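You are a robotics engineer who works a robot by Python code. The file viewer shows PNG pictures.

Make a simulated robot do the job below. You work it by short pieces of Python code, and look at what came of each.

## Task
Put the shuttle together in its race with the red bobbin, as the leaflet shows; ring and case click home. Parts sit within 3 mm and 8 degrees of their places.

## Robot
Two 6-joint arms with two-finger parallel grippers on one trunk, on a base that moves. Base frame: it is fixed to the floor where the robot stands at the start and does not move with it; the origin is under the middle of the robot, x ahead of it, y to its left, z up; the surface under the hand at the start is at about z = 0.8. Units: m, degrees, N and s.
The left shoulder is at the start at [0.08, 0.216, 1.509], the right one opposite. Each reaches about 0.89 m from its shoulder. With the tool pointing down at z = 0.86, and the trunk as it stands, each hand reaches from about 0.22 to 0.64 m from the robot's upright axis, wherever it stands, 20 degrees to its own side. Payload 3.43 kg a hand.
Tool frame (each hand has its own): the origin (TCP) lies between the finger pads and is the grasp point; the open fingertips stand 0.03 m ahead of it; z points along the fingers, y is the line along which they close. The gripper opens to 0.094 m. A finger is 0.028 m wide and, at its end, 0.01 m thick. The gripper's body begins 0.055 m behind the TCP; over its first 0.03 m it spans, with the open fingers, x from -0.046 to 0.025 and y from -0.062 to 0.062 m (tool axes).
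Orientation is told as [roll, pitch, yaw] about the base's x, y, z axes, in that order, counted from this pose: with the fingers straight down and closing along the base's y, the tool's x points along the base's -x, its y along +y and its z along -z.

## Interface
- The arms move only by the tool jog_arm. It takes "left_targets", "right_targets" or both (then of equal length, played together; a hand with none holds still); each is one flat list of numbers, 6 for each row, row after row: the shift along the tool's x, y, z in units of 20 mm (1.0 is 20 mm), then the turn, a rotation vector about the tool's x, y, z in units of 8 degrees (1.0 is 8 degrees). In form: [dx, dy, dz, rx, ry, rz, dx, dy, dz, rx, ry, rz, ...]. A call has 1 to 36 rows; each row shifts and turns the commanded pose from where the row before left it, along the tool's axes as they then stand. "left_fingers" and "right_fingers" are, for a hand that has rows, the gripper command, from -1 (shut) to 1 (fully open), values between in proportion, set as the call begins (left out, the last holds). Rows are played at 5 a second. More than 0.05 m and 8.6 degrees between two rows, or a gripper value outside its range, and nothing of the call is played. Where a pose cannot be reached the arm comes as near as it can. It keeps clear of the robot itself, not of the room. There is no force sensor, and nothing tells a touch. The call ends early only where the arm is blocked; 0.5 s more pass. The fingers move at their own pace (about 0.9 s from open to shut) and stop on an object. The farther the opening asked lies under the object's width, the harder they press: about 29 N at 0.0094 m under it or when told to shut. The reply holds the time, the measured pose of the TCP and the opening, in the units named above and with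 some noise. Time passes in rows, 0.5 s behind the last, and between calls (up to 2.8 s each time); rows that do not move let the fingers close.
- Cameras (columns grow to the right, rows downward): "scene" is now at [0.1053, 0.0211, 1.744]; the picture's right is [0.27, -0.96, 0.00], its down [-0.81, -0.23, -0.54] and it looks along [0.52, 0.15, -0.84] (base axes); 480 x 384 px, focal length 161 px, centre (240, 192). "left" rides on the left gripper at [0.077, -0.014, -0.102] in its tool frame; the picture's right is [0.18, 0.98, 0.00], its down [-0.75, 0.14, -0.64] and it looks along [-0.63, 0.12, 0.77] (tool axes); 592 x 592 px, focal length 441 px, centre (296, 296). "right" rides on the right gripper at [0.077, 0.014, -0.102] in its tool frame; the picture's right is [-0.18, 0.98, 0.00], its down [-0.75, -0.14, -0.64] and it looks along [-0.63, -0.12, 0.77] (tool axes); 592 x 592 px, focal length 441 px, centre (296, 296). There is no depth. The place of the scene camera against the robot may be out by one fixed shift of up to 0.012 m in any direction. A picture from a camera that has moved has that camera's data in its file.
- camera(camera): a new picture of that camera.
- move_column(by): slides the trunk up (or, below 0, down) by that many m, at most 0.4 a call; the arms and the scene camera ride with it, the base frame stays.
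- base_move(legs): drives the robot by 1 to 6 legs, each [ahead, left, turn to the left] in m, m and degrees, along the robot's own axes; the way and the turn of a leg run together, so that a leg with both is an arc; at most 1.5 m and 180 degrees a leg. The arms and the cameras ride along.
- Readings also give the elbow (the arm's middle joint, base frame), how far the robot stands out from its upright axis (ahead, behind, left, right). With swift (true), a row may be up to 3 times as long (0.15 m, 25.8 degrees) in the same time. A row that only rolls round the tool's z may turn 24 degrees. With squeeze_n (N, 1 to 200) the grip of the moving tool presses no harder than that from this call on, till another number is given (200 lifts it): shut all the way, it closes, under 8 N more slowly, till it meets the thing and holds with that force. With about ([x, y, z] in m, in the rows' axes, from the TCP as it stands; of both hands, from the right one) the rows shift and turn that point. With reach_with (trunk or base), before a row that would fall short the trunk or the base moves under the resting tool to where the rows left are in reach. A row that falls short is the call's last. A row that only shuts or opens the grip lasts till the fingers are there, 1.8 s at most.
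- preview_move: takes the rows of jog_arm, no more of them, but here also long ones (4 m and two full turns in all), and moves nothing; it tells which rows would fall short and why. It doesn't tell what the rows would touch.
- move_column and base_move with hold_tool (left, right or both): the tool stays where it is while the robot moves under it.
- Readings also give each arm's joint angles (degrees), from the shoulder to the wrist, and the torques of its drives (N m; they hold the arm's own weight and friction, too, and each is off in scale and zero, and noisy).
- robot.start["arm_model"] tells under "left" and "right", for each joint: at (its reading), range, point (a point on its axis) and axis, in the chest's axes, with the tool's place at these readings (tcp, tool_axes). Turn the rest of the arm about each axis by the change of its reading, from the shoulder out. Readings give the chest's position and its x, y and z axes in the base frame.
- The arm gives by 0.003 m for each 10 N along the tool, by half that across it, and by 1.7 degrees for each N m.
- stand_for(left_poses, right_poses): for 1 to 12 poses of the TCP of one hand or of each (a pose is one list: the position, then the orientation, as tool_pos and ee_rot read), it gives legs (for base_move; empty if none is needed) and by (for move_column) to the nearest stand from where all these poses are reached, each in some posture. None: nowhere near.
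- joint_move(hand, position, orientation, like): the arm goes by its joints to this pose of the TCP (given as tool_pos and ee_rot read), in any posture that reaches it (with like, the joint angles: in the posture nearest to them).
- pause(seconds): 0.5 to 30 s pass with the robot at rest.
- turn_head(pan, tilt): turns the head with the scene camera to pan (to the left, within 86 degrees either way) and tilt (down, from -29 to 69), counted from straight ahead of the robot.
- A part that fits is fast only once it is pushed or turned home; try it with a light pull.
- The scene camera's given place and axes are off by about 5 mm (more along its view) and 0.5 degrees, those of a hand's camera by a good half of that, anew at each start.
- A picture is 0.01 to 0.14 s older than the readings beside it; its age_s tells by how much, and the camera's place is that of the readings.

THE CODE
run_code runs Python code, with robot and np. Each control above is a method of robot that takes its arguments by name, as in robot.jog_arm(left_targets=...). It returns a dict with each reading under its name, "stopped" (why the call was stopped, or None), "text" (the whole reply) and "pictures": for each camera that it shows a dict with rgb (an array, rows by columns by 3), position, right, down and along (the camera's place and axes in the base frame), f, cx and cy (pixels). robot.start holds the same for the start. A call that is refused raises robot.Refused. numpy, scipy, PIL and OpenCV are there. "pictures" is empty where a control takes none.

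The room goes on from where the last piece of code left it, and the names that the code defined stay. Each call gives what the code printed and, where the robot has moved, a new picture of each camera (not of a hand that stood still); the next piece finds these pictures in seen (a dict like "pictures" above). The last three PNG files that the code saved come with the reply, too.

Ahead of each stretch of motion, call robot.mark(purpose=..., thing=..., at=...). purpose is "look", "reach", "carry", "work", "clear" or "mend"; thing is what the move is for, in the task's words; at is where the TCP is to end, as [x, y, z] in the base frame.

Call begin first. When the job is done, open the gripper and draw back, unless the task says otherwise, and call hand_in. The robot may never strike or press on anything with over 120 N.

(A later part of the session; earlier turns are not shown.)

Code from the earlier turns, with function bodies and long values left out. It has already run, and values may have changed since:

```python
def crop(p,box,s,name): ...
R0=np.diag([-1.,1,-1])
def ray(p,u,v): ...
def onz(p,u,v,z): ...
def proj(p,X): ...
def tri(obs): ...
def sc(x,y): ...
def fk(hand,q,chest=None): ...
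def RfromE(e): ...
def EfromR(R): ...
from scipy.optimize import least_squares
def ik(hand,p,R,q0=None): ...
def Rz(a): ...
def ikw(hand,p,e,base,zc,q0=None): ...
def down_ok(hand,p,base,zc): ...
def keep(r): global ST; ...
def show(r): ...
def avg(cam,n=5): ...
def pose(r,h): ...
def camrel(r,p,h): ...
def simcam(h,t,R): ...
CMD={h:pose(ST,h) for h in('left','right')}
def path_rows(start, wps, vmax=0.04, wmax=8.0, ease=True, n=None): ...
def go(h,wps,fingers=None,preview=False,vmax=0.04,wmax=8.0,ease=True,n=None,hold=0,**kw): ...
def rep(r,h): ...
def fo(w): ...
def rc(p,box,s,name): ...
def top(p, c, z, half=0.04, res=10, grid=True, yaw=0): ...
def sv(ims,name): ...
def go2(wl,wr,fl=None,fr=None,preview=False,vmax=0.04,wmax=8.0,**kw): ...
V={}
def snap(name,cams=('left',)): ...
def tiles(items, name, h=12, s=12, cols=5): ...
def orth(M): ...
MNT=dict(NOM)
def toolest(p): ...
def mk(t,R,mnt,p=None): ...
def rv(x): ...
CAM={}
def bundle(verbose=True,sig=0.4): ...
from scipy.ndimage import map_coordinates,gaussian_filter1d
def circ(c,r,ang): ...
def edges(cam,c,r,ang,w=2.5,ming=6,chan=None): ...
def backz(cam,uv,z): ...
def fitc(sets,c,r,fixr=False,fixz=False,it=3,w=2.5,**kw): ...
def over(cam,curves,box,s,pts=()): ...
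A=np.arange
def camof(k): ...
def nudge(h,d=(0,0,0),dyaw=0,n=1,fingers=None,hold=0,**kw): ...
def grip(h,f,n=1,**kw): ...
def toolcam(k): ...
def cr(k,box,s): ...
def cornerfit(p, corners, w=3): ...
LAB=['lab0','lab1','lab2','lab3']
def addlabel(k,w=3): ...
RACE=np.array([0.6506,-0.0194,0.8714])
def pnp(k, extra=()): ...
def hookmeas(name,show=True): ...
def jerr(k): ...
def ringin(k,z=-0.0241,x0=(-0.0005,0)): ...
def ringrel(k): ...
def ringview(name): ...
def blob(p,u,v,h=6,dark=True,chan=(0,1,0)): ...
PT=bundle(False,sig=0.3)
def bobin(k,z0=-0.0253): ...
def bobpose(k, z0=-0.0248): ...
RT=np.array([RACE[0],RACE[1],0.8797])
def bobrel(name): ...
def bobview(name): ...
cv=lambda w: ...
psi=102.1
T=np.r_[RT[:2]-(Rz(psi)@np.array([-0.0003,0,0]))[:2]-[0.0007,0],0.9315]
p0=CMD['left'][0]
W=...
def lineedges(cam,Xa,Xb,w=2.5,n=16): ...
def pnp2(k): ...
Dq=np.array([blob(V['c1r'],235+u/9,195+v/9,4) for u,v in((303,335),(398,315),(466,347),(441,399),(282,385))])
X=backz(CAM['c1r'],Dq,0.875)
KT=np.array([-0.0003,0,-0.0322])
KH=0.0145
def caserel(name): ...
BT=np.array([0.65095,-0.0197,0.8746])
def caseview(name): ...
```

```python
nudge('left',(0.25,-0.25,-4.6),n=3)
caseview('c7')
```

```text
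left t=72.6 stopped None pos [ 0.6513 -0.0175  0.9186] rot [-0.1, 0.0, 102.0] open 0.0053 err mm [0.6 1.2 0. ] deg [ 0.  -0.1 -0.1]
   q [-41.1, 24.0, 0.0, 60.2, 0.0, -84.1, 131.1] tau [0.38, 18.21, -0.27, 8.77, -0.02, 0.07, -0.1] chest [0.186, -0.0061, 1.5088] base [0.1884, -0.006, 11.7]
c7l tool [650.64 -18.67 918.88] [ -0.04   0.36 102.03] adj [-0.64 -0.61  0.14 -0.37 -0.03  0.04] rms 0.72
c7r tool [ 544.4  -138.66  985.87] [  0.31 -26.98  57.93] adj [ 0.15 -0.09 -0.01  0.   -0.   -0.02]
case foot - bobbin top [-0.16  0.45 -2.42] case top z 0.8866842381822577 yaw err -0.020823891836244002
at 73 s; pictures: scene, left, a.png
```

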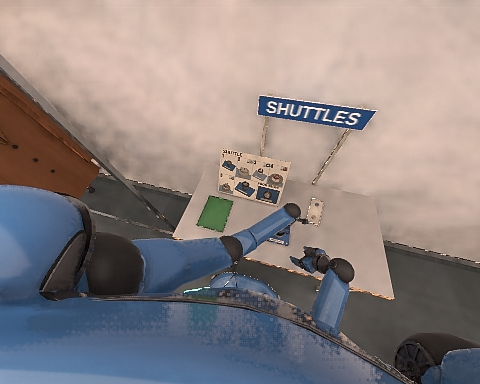

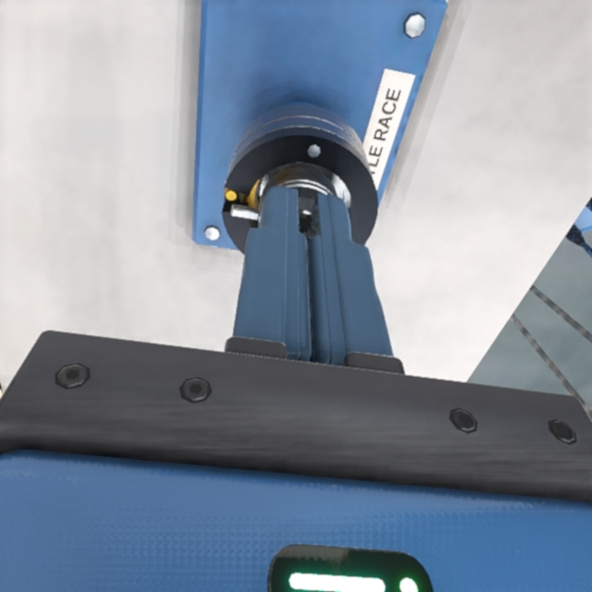

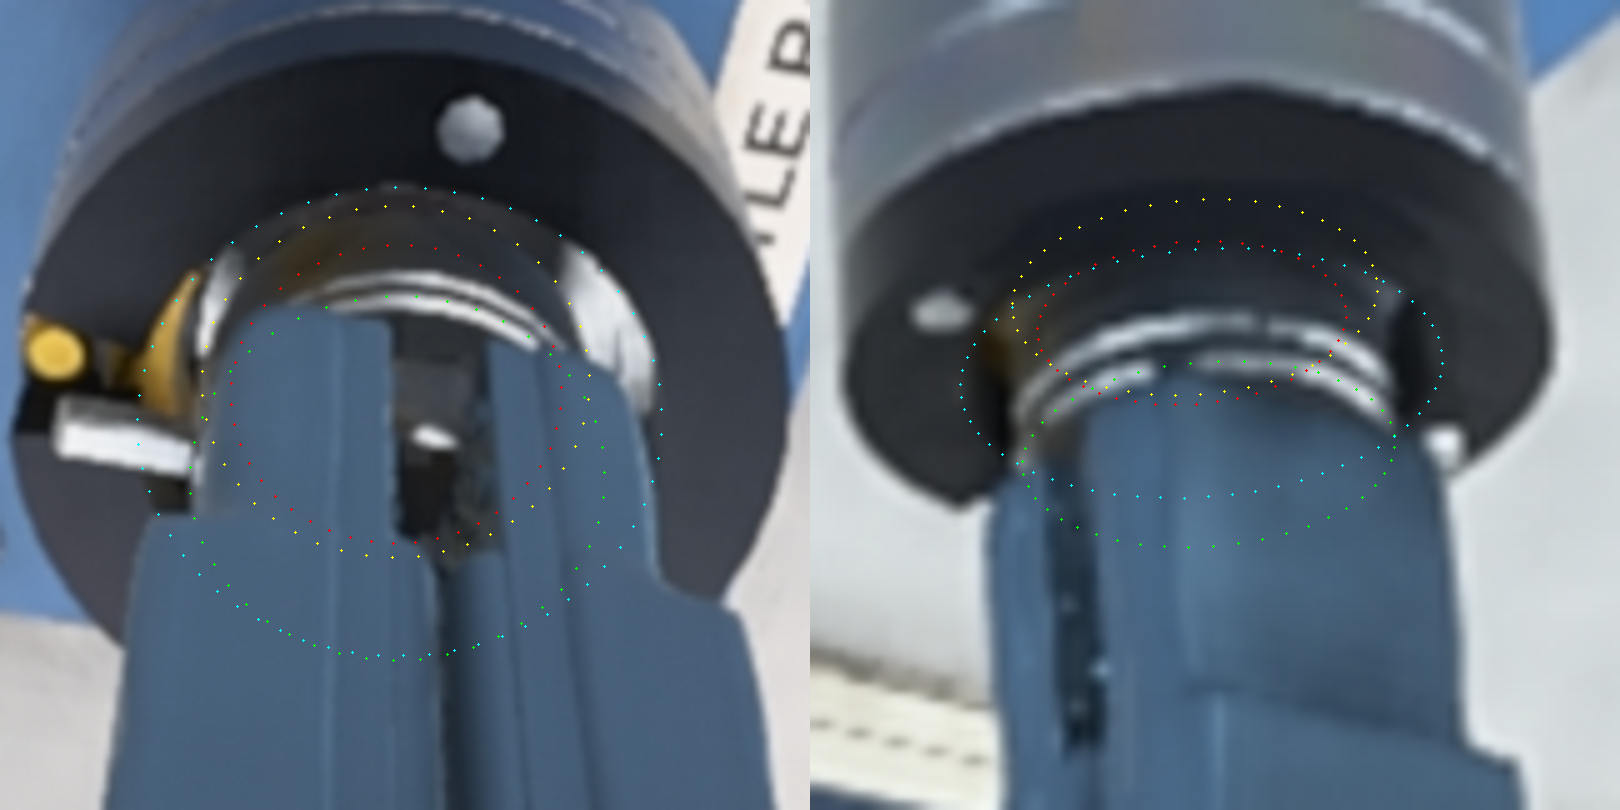

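```python
nudge('left',(0.0,-0.2,-7.2),n=4)
caseview('c8')
```

```text
left t=73.6 stopped None pos [ 0.6518 -0.0188  0.9114] rot [0.0, 0.0, 102.0] open 0.0053 err mm [1.1 0.1 0. ] deg [ 0.   0.  -0.1]
   q [-41.1, 24.4, 0.0, 58.4, 0.0, -82.7, 131.1] tau [0.53, 17.65, -0.35, 8.28, 0.04, 0.19, -0.1] chest [0.1859, -0.0061, 1.5088] base [0.1884, -0.006, 11.7]
c8l tool [651.05 -18.8  912.57] [ -0.02   0.31 101.98] adj [-0.45  0.2   0.15 -0.27 -0.02  0.04] rms 0.6
c8r tool [ 544.33 -138.71  985.92] [  0.31 -26.98  57.92] adj [ 0.18 -0.14 -0.01  0.01  0.   -0.03]
case foot - bobbin top [ 0.22  0.37 -8.72] case top z 0.8803757259971355 yaw err -0.07210658783863266
at 74 s; pictures: scene, left, a.png
```

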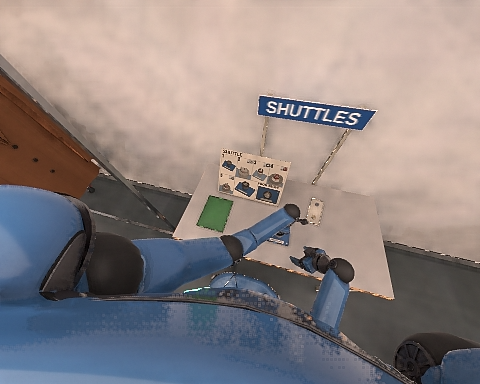

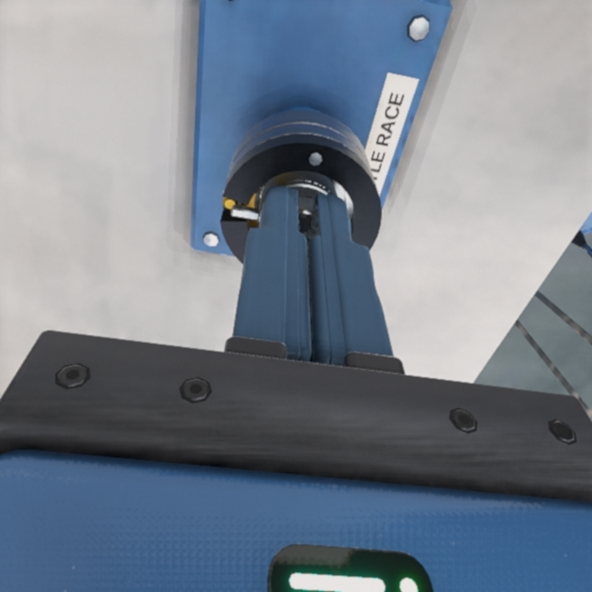

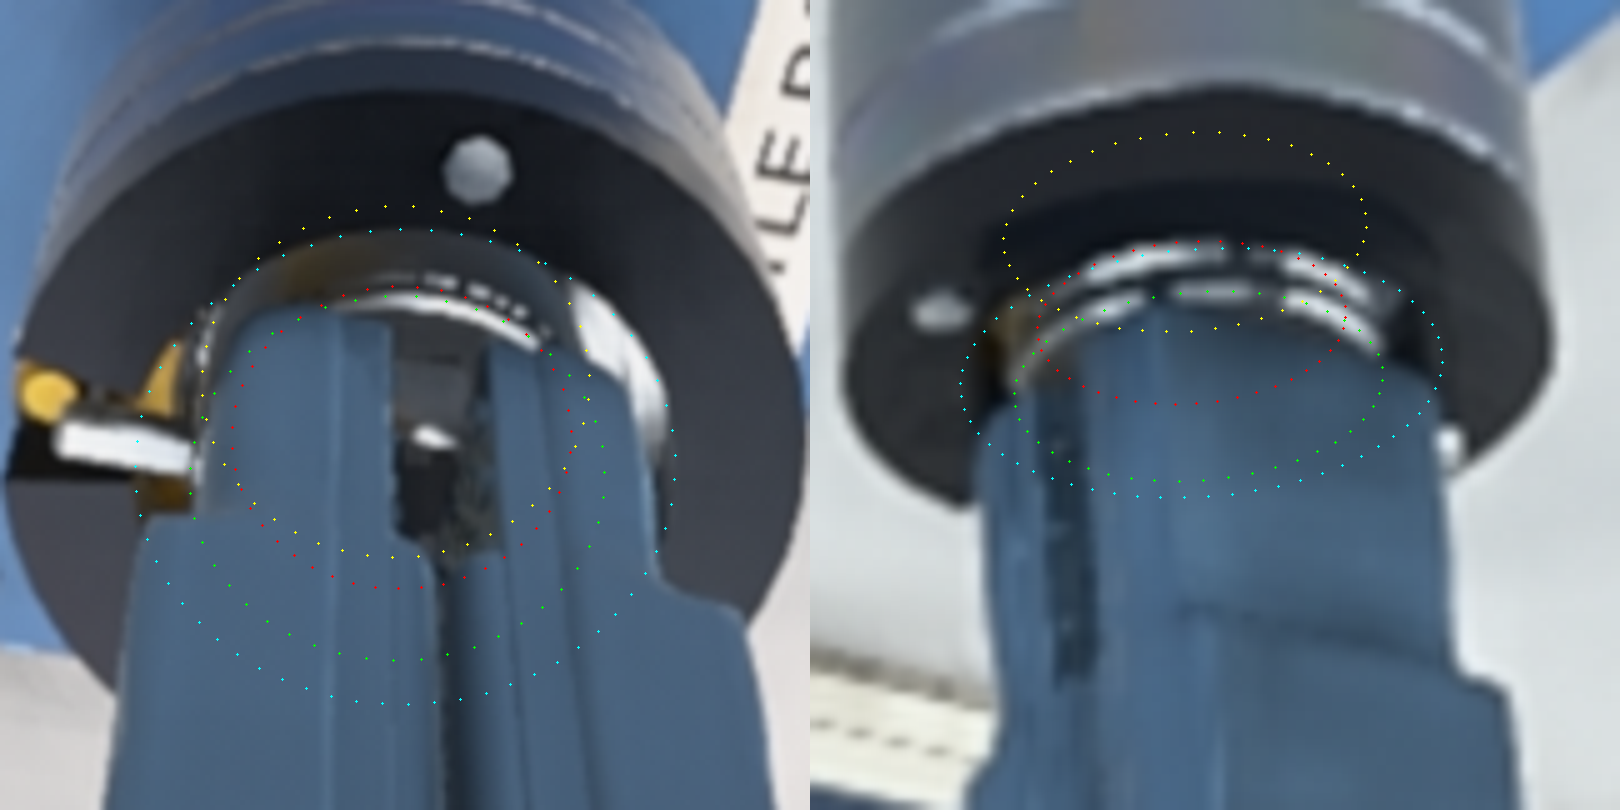

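```python
robot.mark(purpose='work',thing='case',at=[0.6507,-0.0194,0.911])
nudge('left',(-0.3,-0.2,-5.5),n=3)
caseview('c9')
```

```text
left t=74.6 stopped None pos [ 0.6529 -0.018   0.9109] rot [-0.1, 0.0, 102.0] open 0.0053 err mm [2.5 1.1 5. ] deg [ 0.  -0.1 -0.1]
   q [-41.0, 24.5, 0.0, 57.9, 0.0, -82.2, 131.0] tau [0.67, 13.35, -0.17, 6.4, -0.06, 0.31, -0.08] chest [0.1858, -0.006, 1.5079] base [0.1884, -0.006, 11.7]
c9l tool [650.96 -18.71 911.33] [ -0.07   0.42 102.  ] adj [-1.52 -0.83  0.04 -0.35 -0.04  0.05] rms 0.71
c9r tool [ 544.01 -138.81  986.2 ] [  0.24 -27.    57.93] adj [ 0.11  0.08  0.04  0.02 -0.   -0.03]
case foot - bobbin top [ 0.2   0.37 -9.97] case top z 0.8791323022456955 yaw err -0.045640759142031584
at 75 s; pictures: scene, a.png
```

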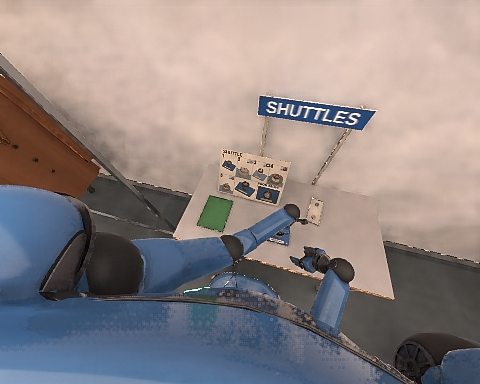

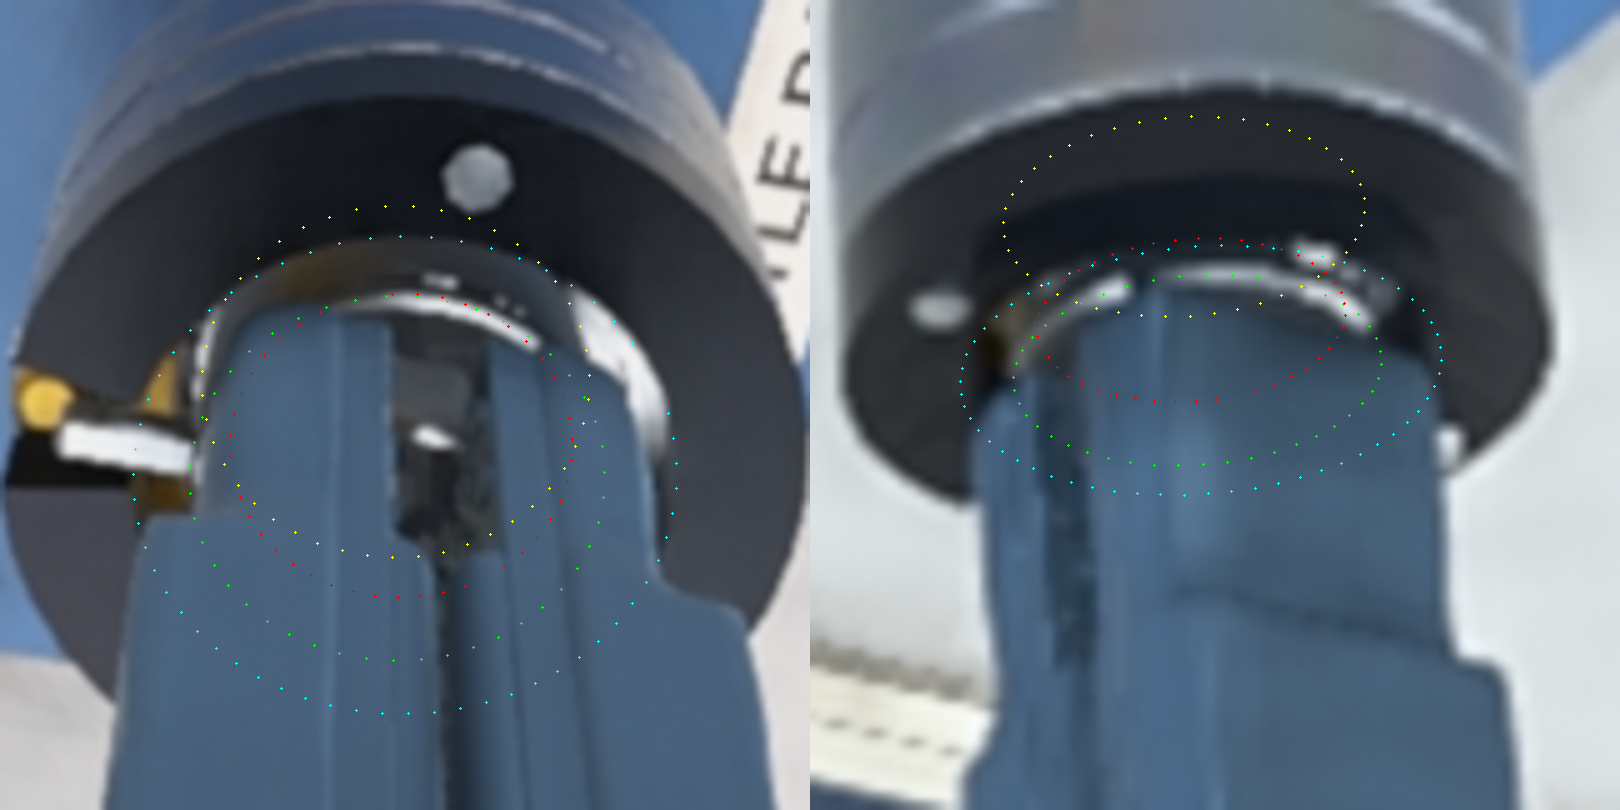

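```python
nudge('left',(0,0,7.6),n=3)
caseview('c10')
```

```text
left t=75.4 stopped None pos [ 0.6506 -0.018   0.9108] rot [-0.1, 0.0, 102.0] open 0.0053 err mm [ 0.2  1.1 -2.7] deg [ 0.  -0.1 -0.1]
   q [-41.0, 24.1, 0.0, 58.8, 0.0, -82.8, 131.1] tau [0.84, 19.8, -0.39, 10.53, 0.01, -0.18, -0.13] chest [0.1884, -0.0059, 1.5085] base [0.1885, -0.006, 11.7]
c10l tool [651.11 -18.24 912.22] [ -0.01   0.36 102.01] adj [-0.22  0.28  0.56 -0.32 -0.01  0.03] rms 0.63
c10r tool [ 545.61 -138.89  985.63] [  0.37 -26.95  57.83] adj [-1.06  1.01  0.05  0.05  0.04  0.02]
case foot - bobbin top [ 0.29  0.88 -9.08] case top z 0.8800243045889429 yaw err -0.03882421577968387
at 75 s; pictures: scene, a.png
```

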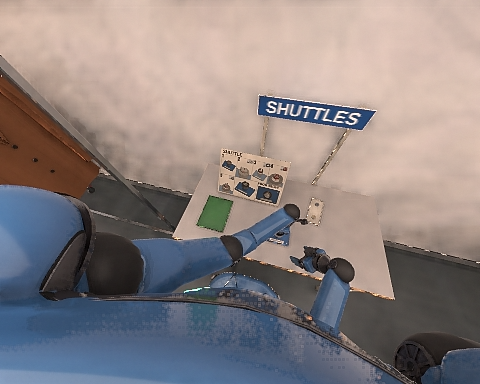

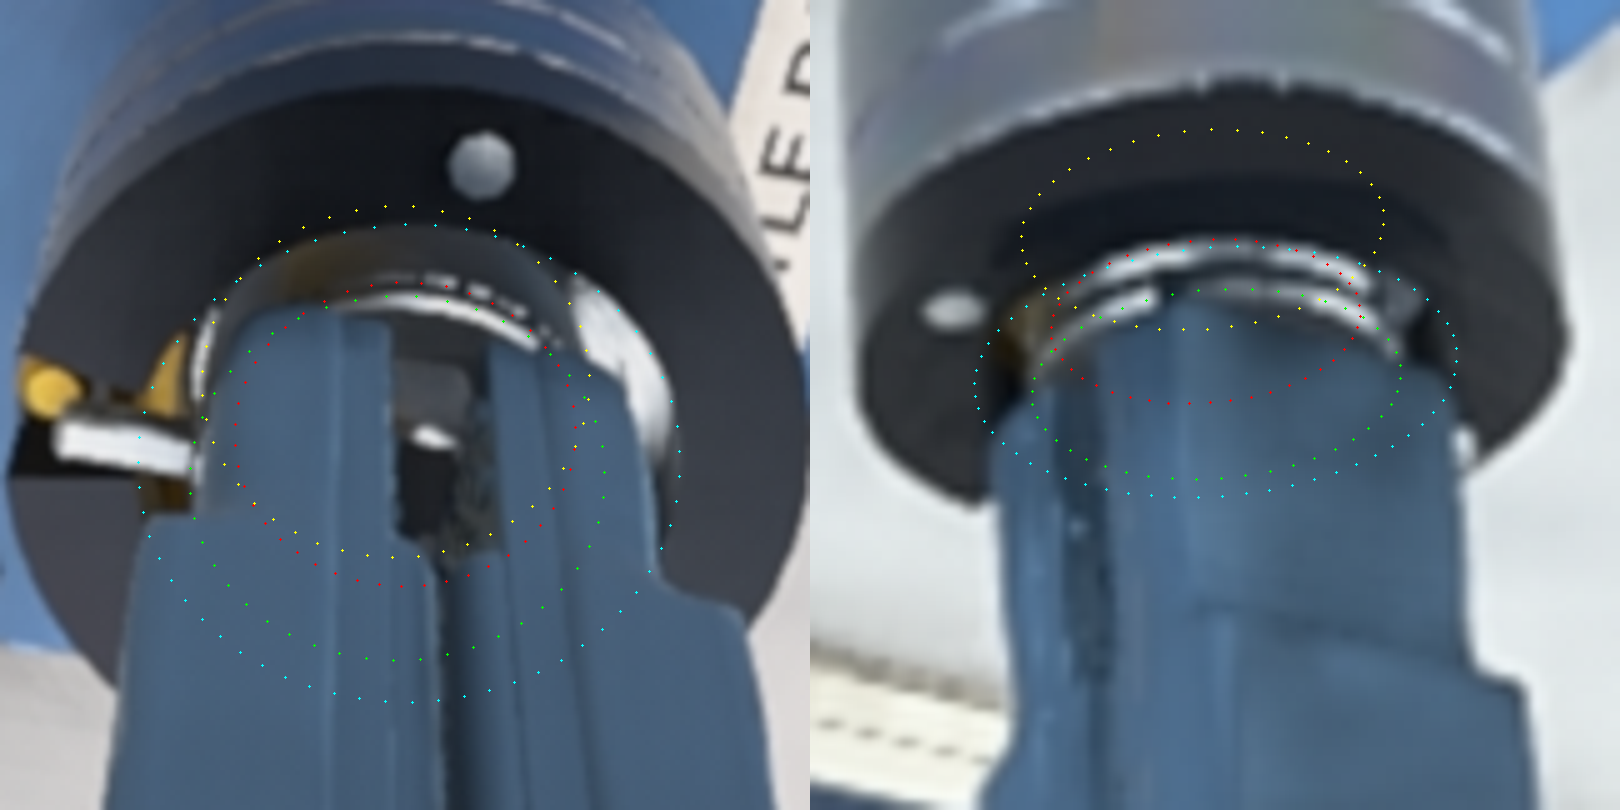

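```python
END=[0.60,0.06,1.0]
robot.mark(purpose='clear',thing='case',at=END)
nudge('left',(0,0,-1.5),n=2,fingers=fo(0.02))
if ST['left_opening']<0.018: grip('left',fo(0.02))
assert ST['left_opening']>0.018
snap('d1',('left','right'))
p0=CMD['left'][0]
go('left',[(p0+[0,0,0.05],[0,0,102])],fingers=1,vmax=0.025)
snap('d2',('left','right'))
sv([cr('d1l',(215,130,385,300),4.5),cr('d2l',(215,80,385,250),4.5)],'a.png');crop(V['d2r'],(230,190,330,290),10,'b.png')
```

```text
left t=77.1 stopped None pos [ 0.6509 -0.0188  0.9124] rot [0.0, 0.0, 102.0] open 0.0201 err mm [0.5 0.3 0.4] deg [ 0.   0.  -0.1]
   q [-41.1, 24.0, 0.0, 59.0, 0.1, -82.9, 131.1] tau [0.77, 18.08, -0.31, 8.63, 0.04, 0.09, -0.11] chest [0.1872, -0.0057, 1.5084] base [0.1884, -0.006, 11.7]
left t=78.5 stopped None pos [ 0.6505 -0.0176  0.9623] rot [-0.2, 0.3, 102.0] open 0.0939 err mm [0.1 1.5 0.3] deg [-0.3 -0.3  0. ]
   q [-41.1, 22.4, 0.0, 70.5, 0.1, -92.6, 131.1] tau [0.44, 18.04, -0.18, 8.88, 0.03, -0.03, -0.08] chest [0.1873, -0.0057, 1.5084] base [0.1884, -0.006, 11.7]
at 79 s; pictures: scene, left, a.png, b.png
```

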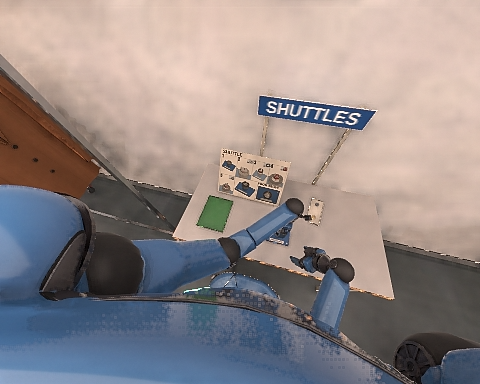

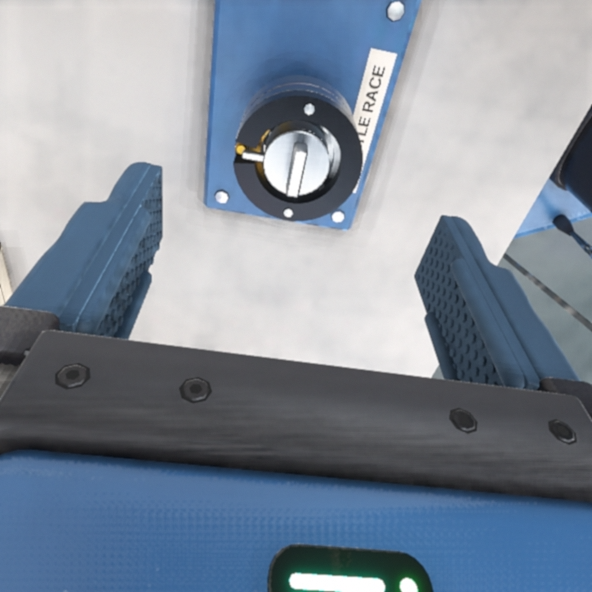

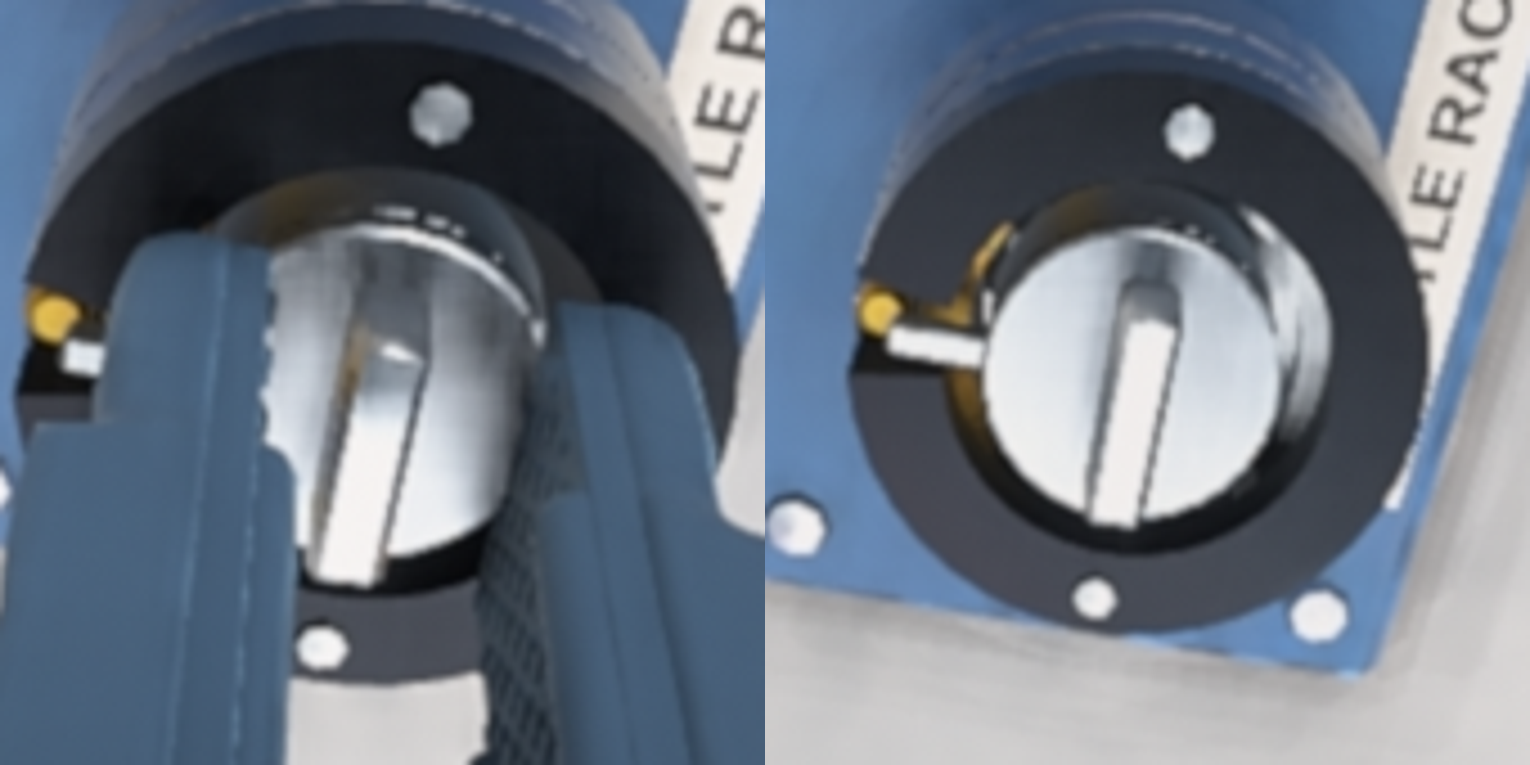

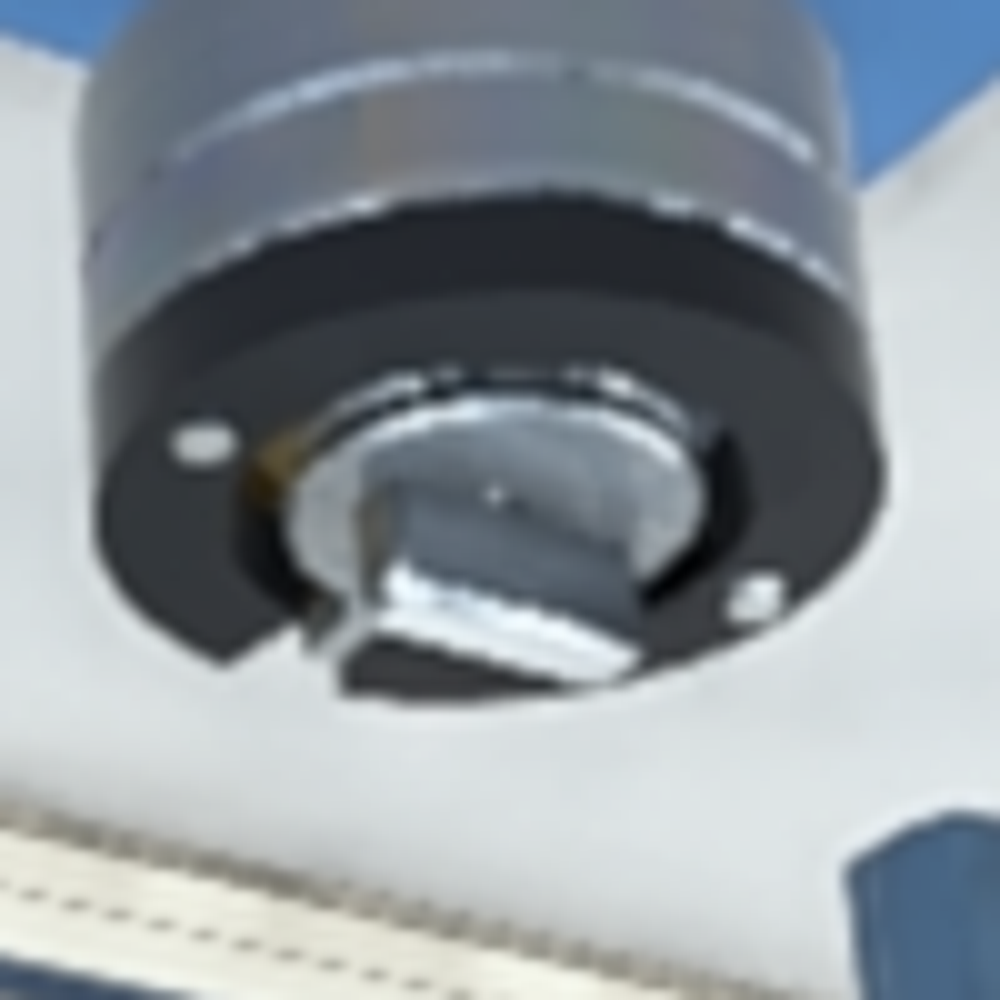

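```python
a,e=path_rows(CMD['left'],[(np.array(END),RfromE([0,0,90]))],0.035,8)
r=keep(robot.jog_arm(left_targets=a.ravel().tolist(),right_targets=[0.]*a.size,right_fingers=1));CMD['left']=e;rep(r,'left');rep(r,'right')
cl=pnp2('d2l');crr=pnp('d2r')
kc2,_=fitc([(cl,np.r_[A(25,75,3),A(125,250,3),A(305,360,3)]),(crr,np.r_[A(150,200,3),A(270,340,3)])],[0.651,-0.0192,0.879],0.0148,fixr=True)
print('case - race',((kc2-RACE)*1e3).round(2))
f=onz(cl,215+(888-765)/4.5,80+343/4.5,kc2[2]+.0005)-kc2;print('case finger dir',np.degrees(np.arctan2(f[1],f[0])))
d1=onz(cl,215+(1190-765)/4.5,80+132/4.5,0.881);d2=onz(cl,215+(1096-765)/4.5,80+598/4.5,0.881);print('ring centre - race',(((d1+d2)/2-RACE)*1e3).round(2),'ring turn',np.degrees(np.arctan2(*(d2-d1)[1::-1]))-90)
sv(top(cl,RT,0.8797,0.04,10,grid=False,yaw=12.05),'a.png')
S4=avg('scene');crop(S4,(170,135,345,275),7,'b.png')
```

```text
left t=79.8 stopped None pos [0.599  0.0614 0.9999] rot [-0.2, 0.2, 89.9] open 0.0939 err mm [-1.   1.4 -0.1] deg [-0.2 -0.2 -0.1]
   q [-34.8, 9.1, 0.0, 96.3, 0.3, -105.1, 112.9] tau [-0.14, 14.02, -0.27, 8.94, 0.0, 0.0, -0.16] chest [0.1873, -0.0057, 1.5084] base [0.1885, -0.006, 11.7]
right t=79.8 stopped None pos [ 0.5453 -0.1388  0.986 ] rot [0.4, -26.9, 57.9] open 0.0941 err mm [0.3 1.2 1. ] deg [0.1 0.4 0.1]
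   q [17.6, -27.1, 0.0, 123.6, 24.2, -84.5, -63.4] tau [-0.92, 0.33, -0.16, 4.67, 0.44, 0.2, -0.04] chest [0.1873, -0.0057, 1.5084] base [0.1885, -0.006, 11.7]
Traceback (most recent call last):
  File "code76", line 4, in <module>
    cl=pnp2('d2l');crr=pnp('d2r')
  File "code69", line 15, in pnp2
    sc_=[blob(p,*proj(c,PT[n]),11 if n=='s4' else 15,False,(1,0,0)) for n in('s1','s4')]
         ~~~~^^^^^^^^^^^^^^^^^^^^^^^^^^^^^^^^^^^^^^^^^^^^^^^^^^^^^^
  File "code50", line 6, in blob
    bg=np.median(np.r_[w[0],w[-1],w[:,0],w[:,-1]]);fg=np.median(w[h-1:h+2,h-1:h+2]);a=np.clip((w-bg)/(fg-bg),0,1);a=np.clip((a-.25)/.5,0,1)
                       ~^^^
IndexError: index 0 is out of bounds for axis 0 with size 0
at 80 s; pictures: scene, right, left
```

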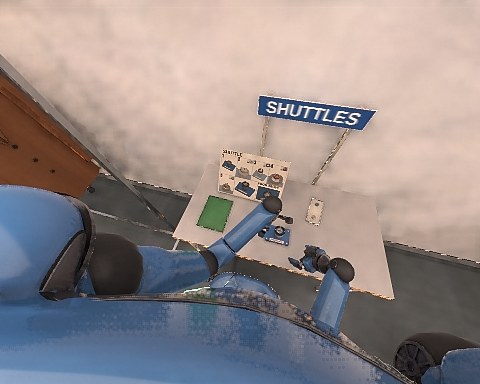

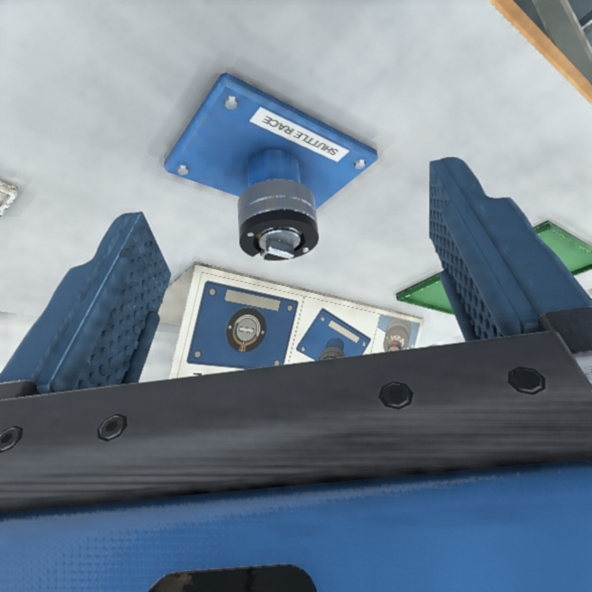

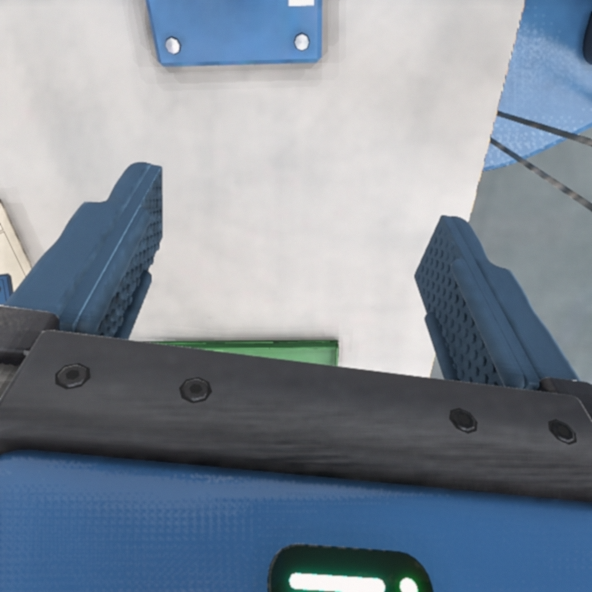

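```python
_blob=blob
def blob(p,u,v,h=6,dark=True,chan=(0,1,0)): return _blob(p,u,v,int(min(h,int(v),int(u))),dark,chan)
cl=pnp2('d2l');crr=pnp('d2r')
kc2,_=fitc([(cl,np.r_[A(25,75,3),A(125,250,3),A(305,360,3)]),(crr,np.r_[A(150,200,3),A(270,340,3)])],[0.651,-0.0192,0.879],0.0148,fixr=True)
print('case - race',((kc2-RACE)*1e3).round(2))
f=onz(cl,215+(888-765)/4.5,80+343/4.5,kc2[2]+.0005)-kc2;print('case finger dir',np.degrees(np.arctan2(f[1],f[0])))
d1=onz(cl,215+(1190-765)/4.5,80+132/4.5,0.881);d2=onz(cl,215+(1096-765)/4.5,80+598/4.5,0.881);print('ring centre - race',(((d1+d2)/2-RACE)*1e3).round(2),'ring turn',np.degrees(np.arctan2(*(d2-d1)[1::-1]))-90)
sv(top(cl,RT,0.8797,0.04,10,grid=False,yaw=12.05),'a.png')
S4=avg('scene');crop(S4,(170,135,345,275),7,'b.png')
```

```text
d2l tool [650.44 -19.09 962.63] [ -0.08   0.25 101.94] adj [-0.12 -0.7   0.21 -0.05  0.15 -0.04] rms 0.65
d2r tool [ 545.05 -139.    985.99] [  0.34 -26.99  57.92] adj [ 0.32  0.16  0.22  0.02 -0.01 -0.02]
c [651.14 -18.53 878.4 ] r 14.80 rms 0.24 [77, 41]
case - race [0.54 0.87 7.  ]
case finger dir 12.633876660690511
ring centre - race [ 0.3  -0.36  9.6 ] ring turn 11.930759627253067
at 80 s; pictures: a.png, b.png
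```

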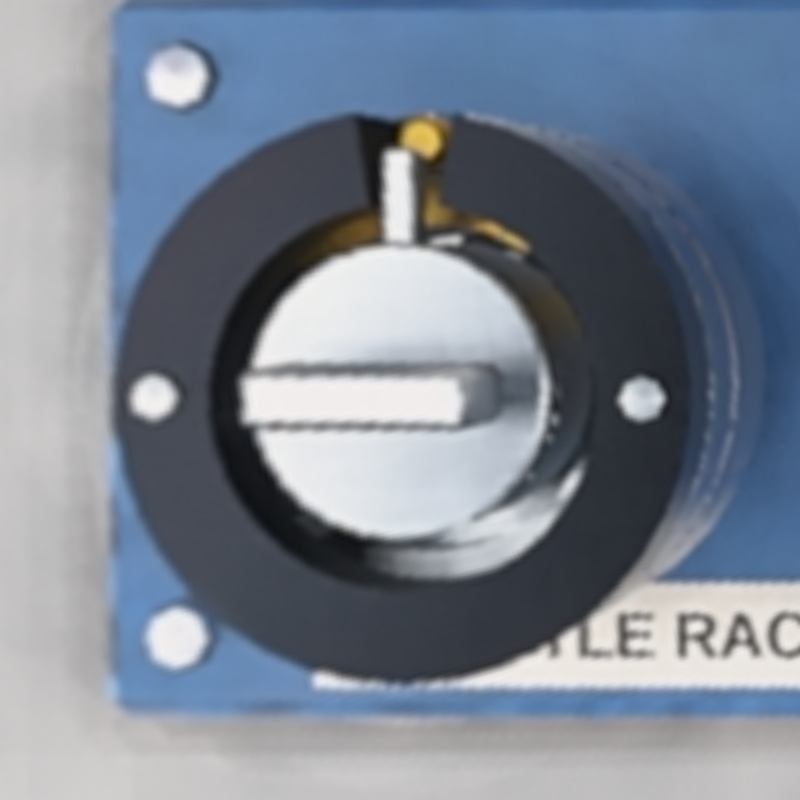

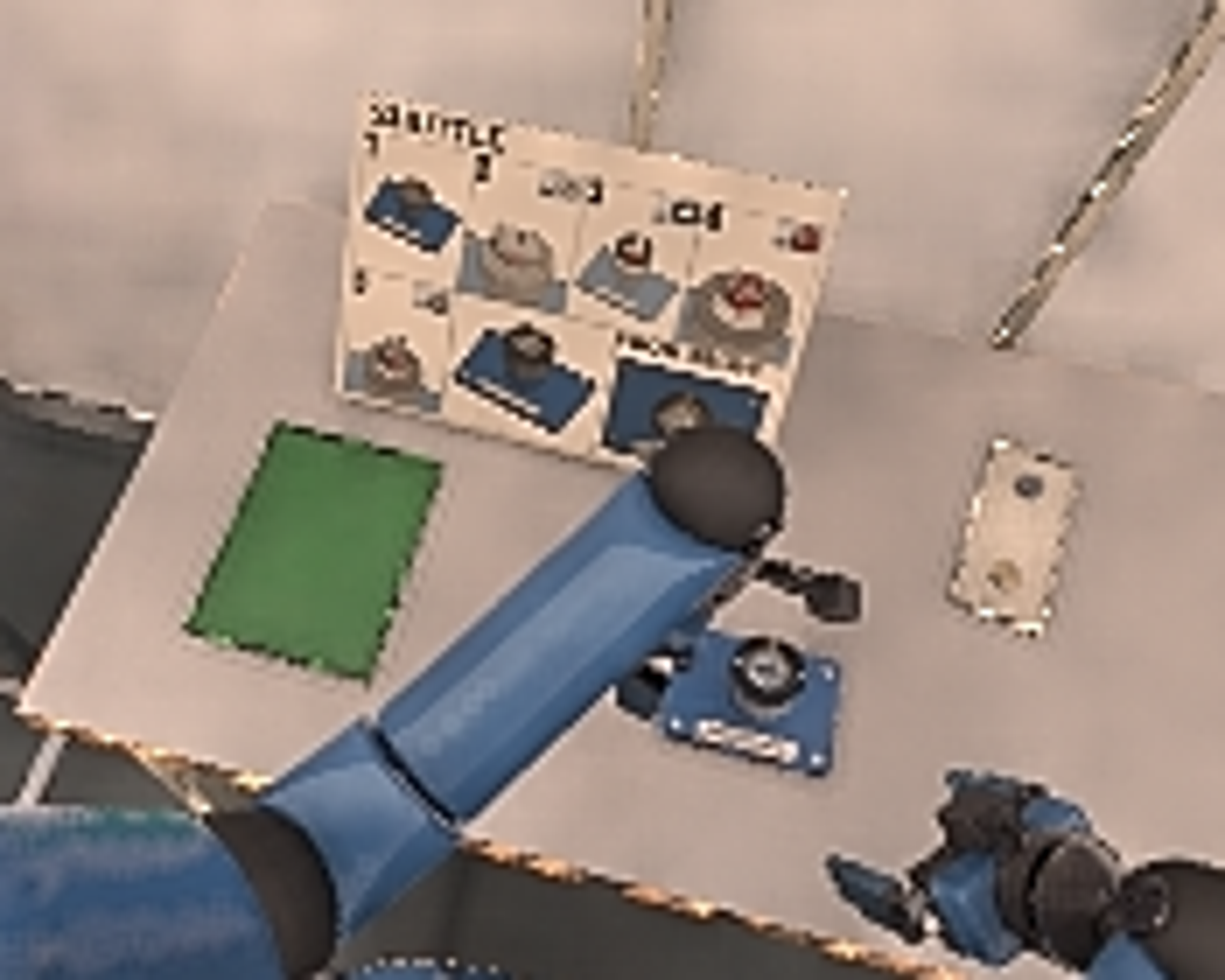

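Request:
hand_in()

```text
Handed in.
```

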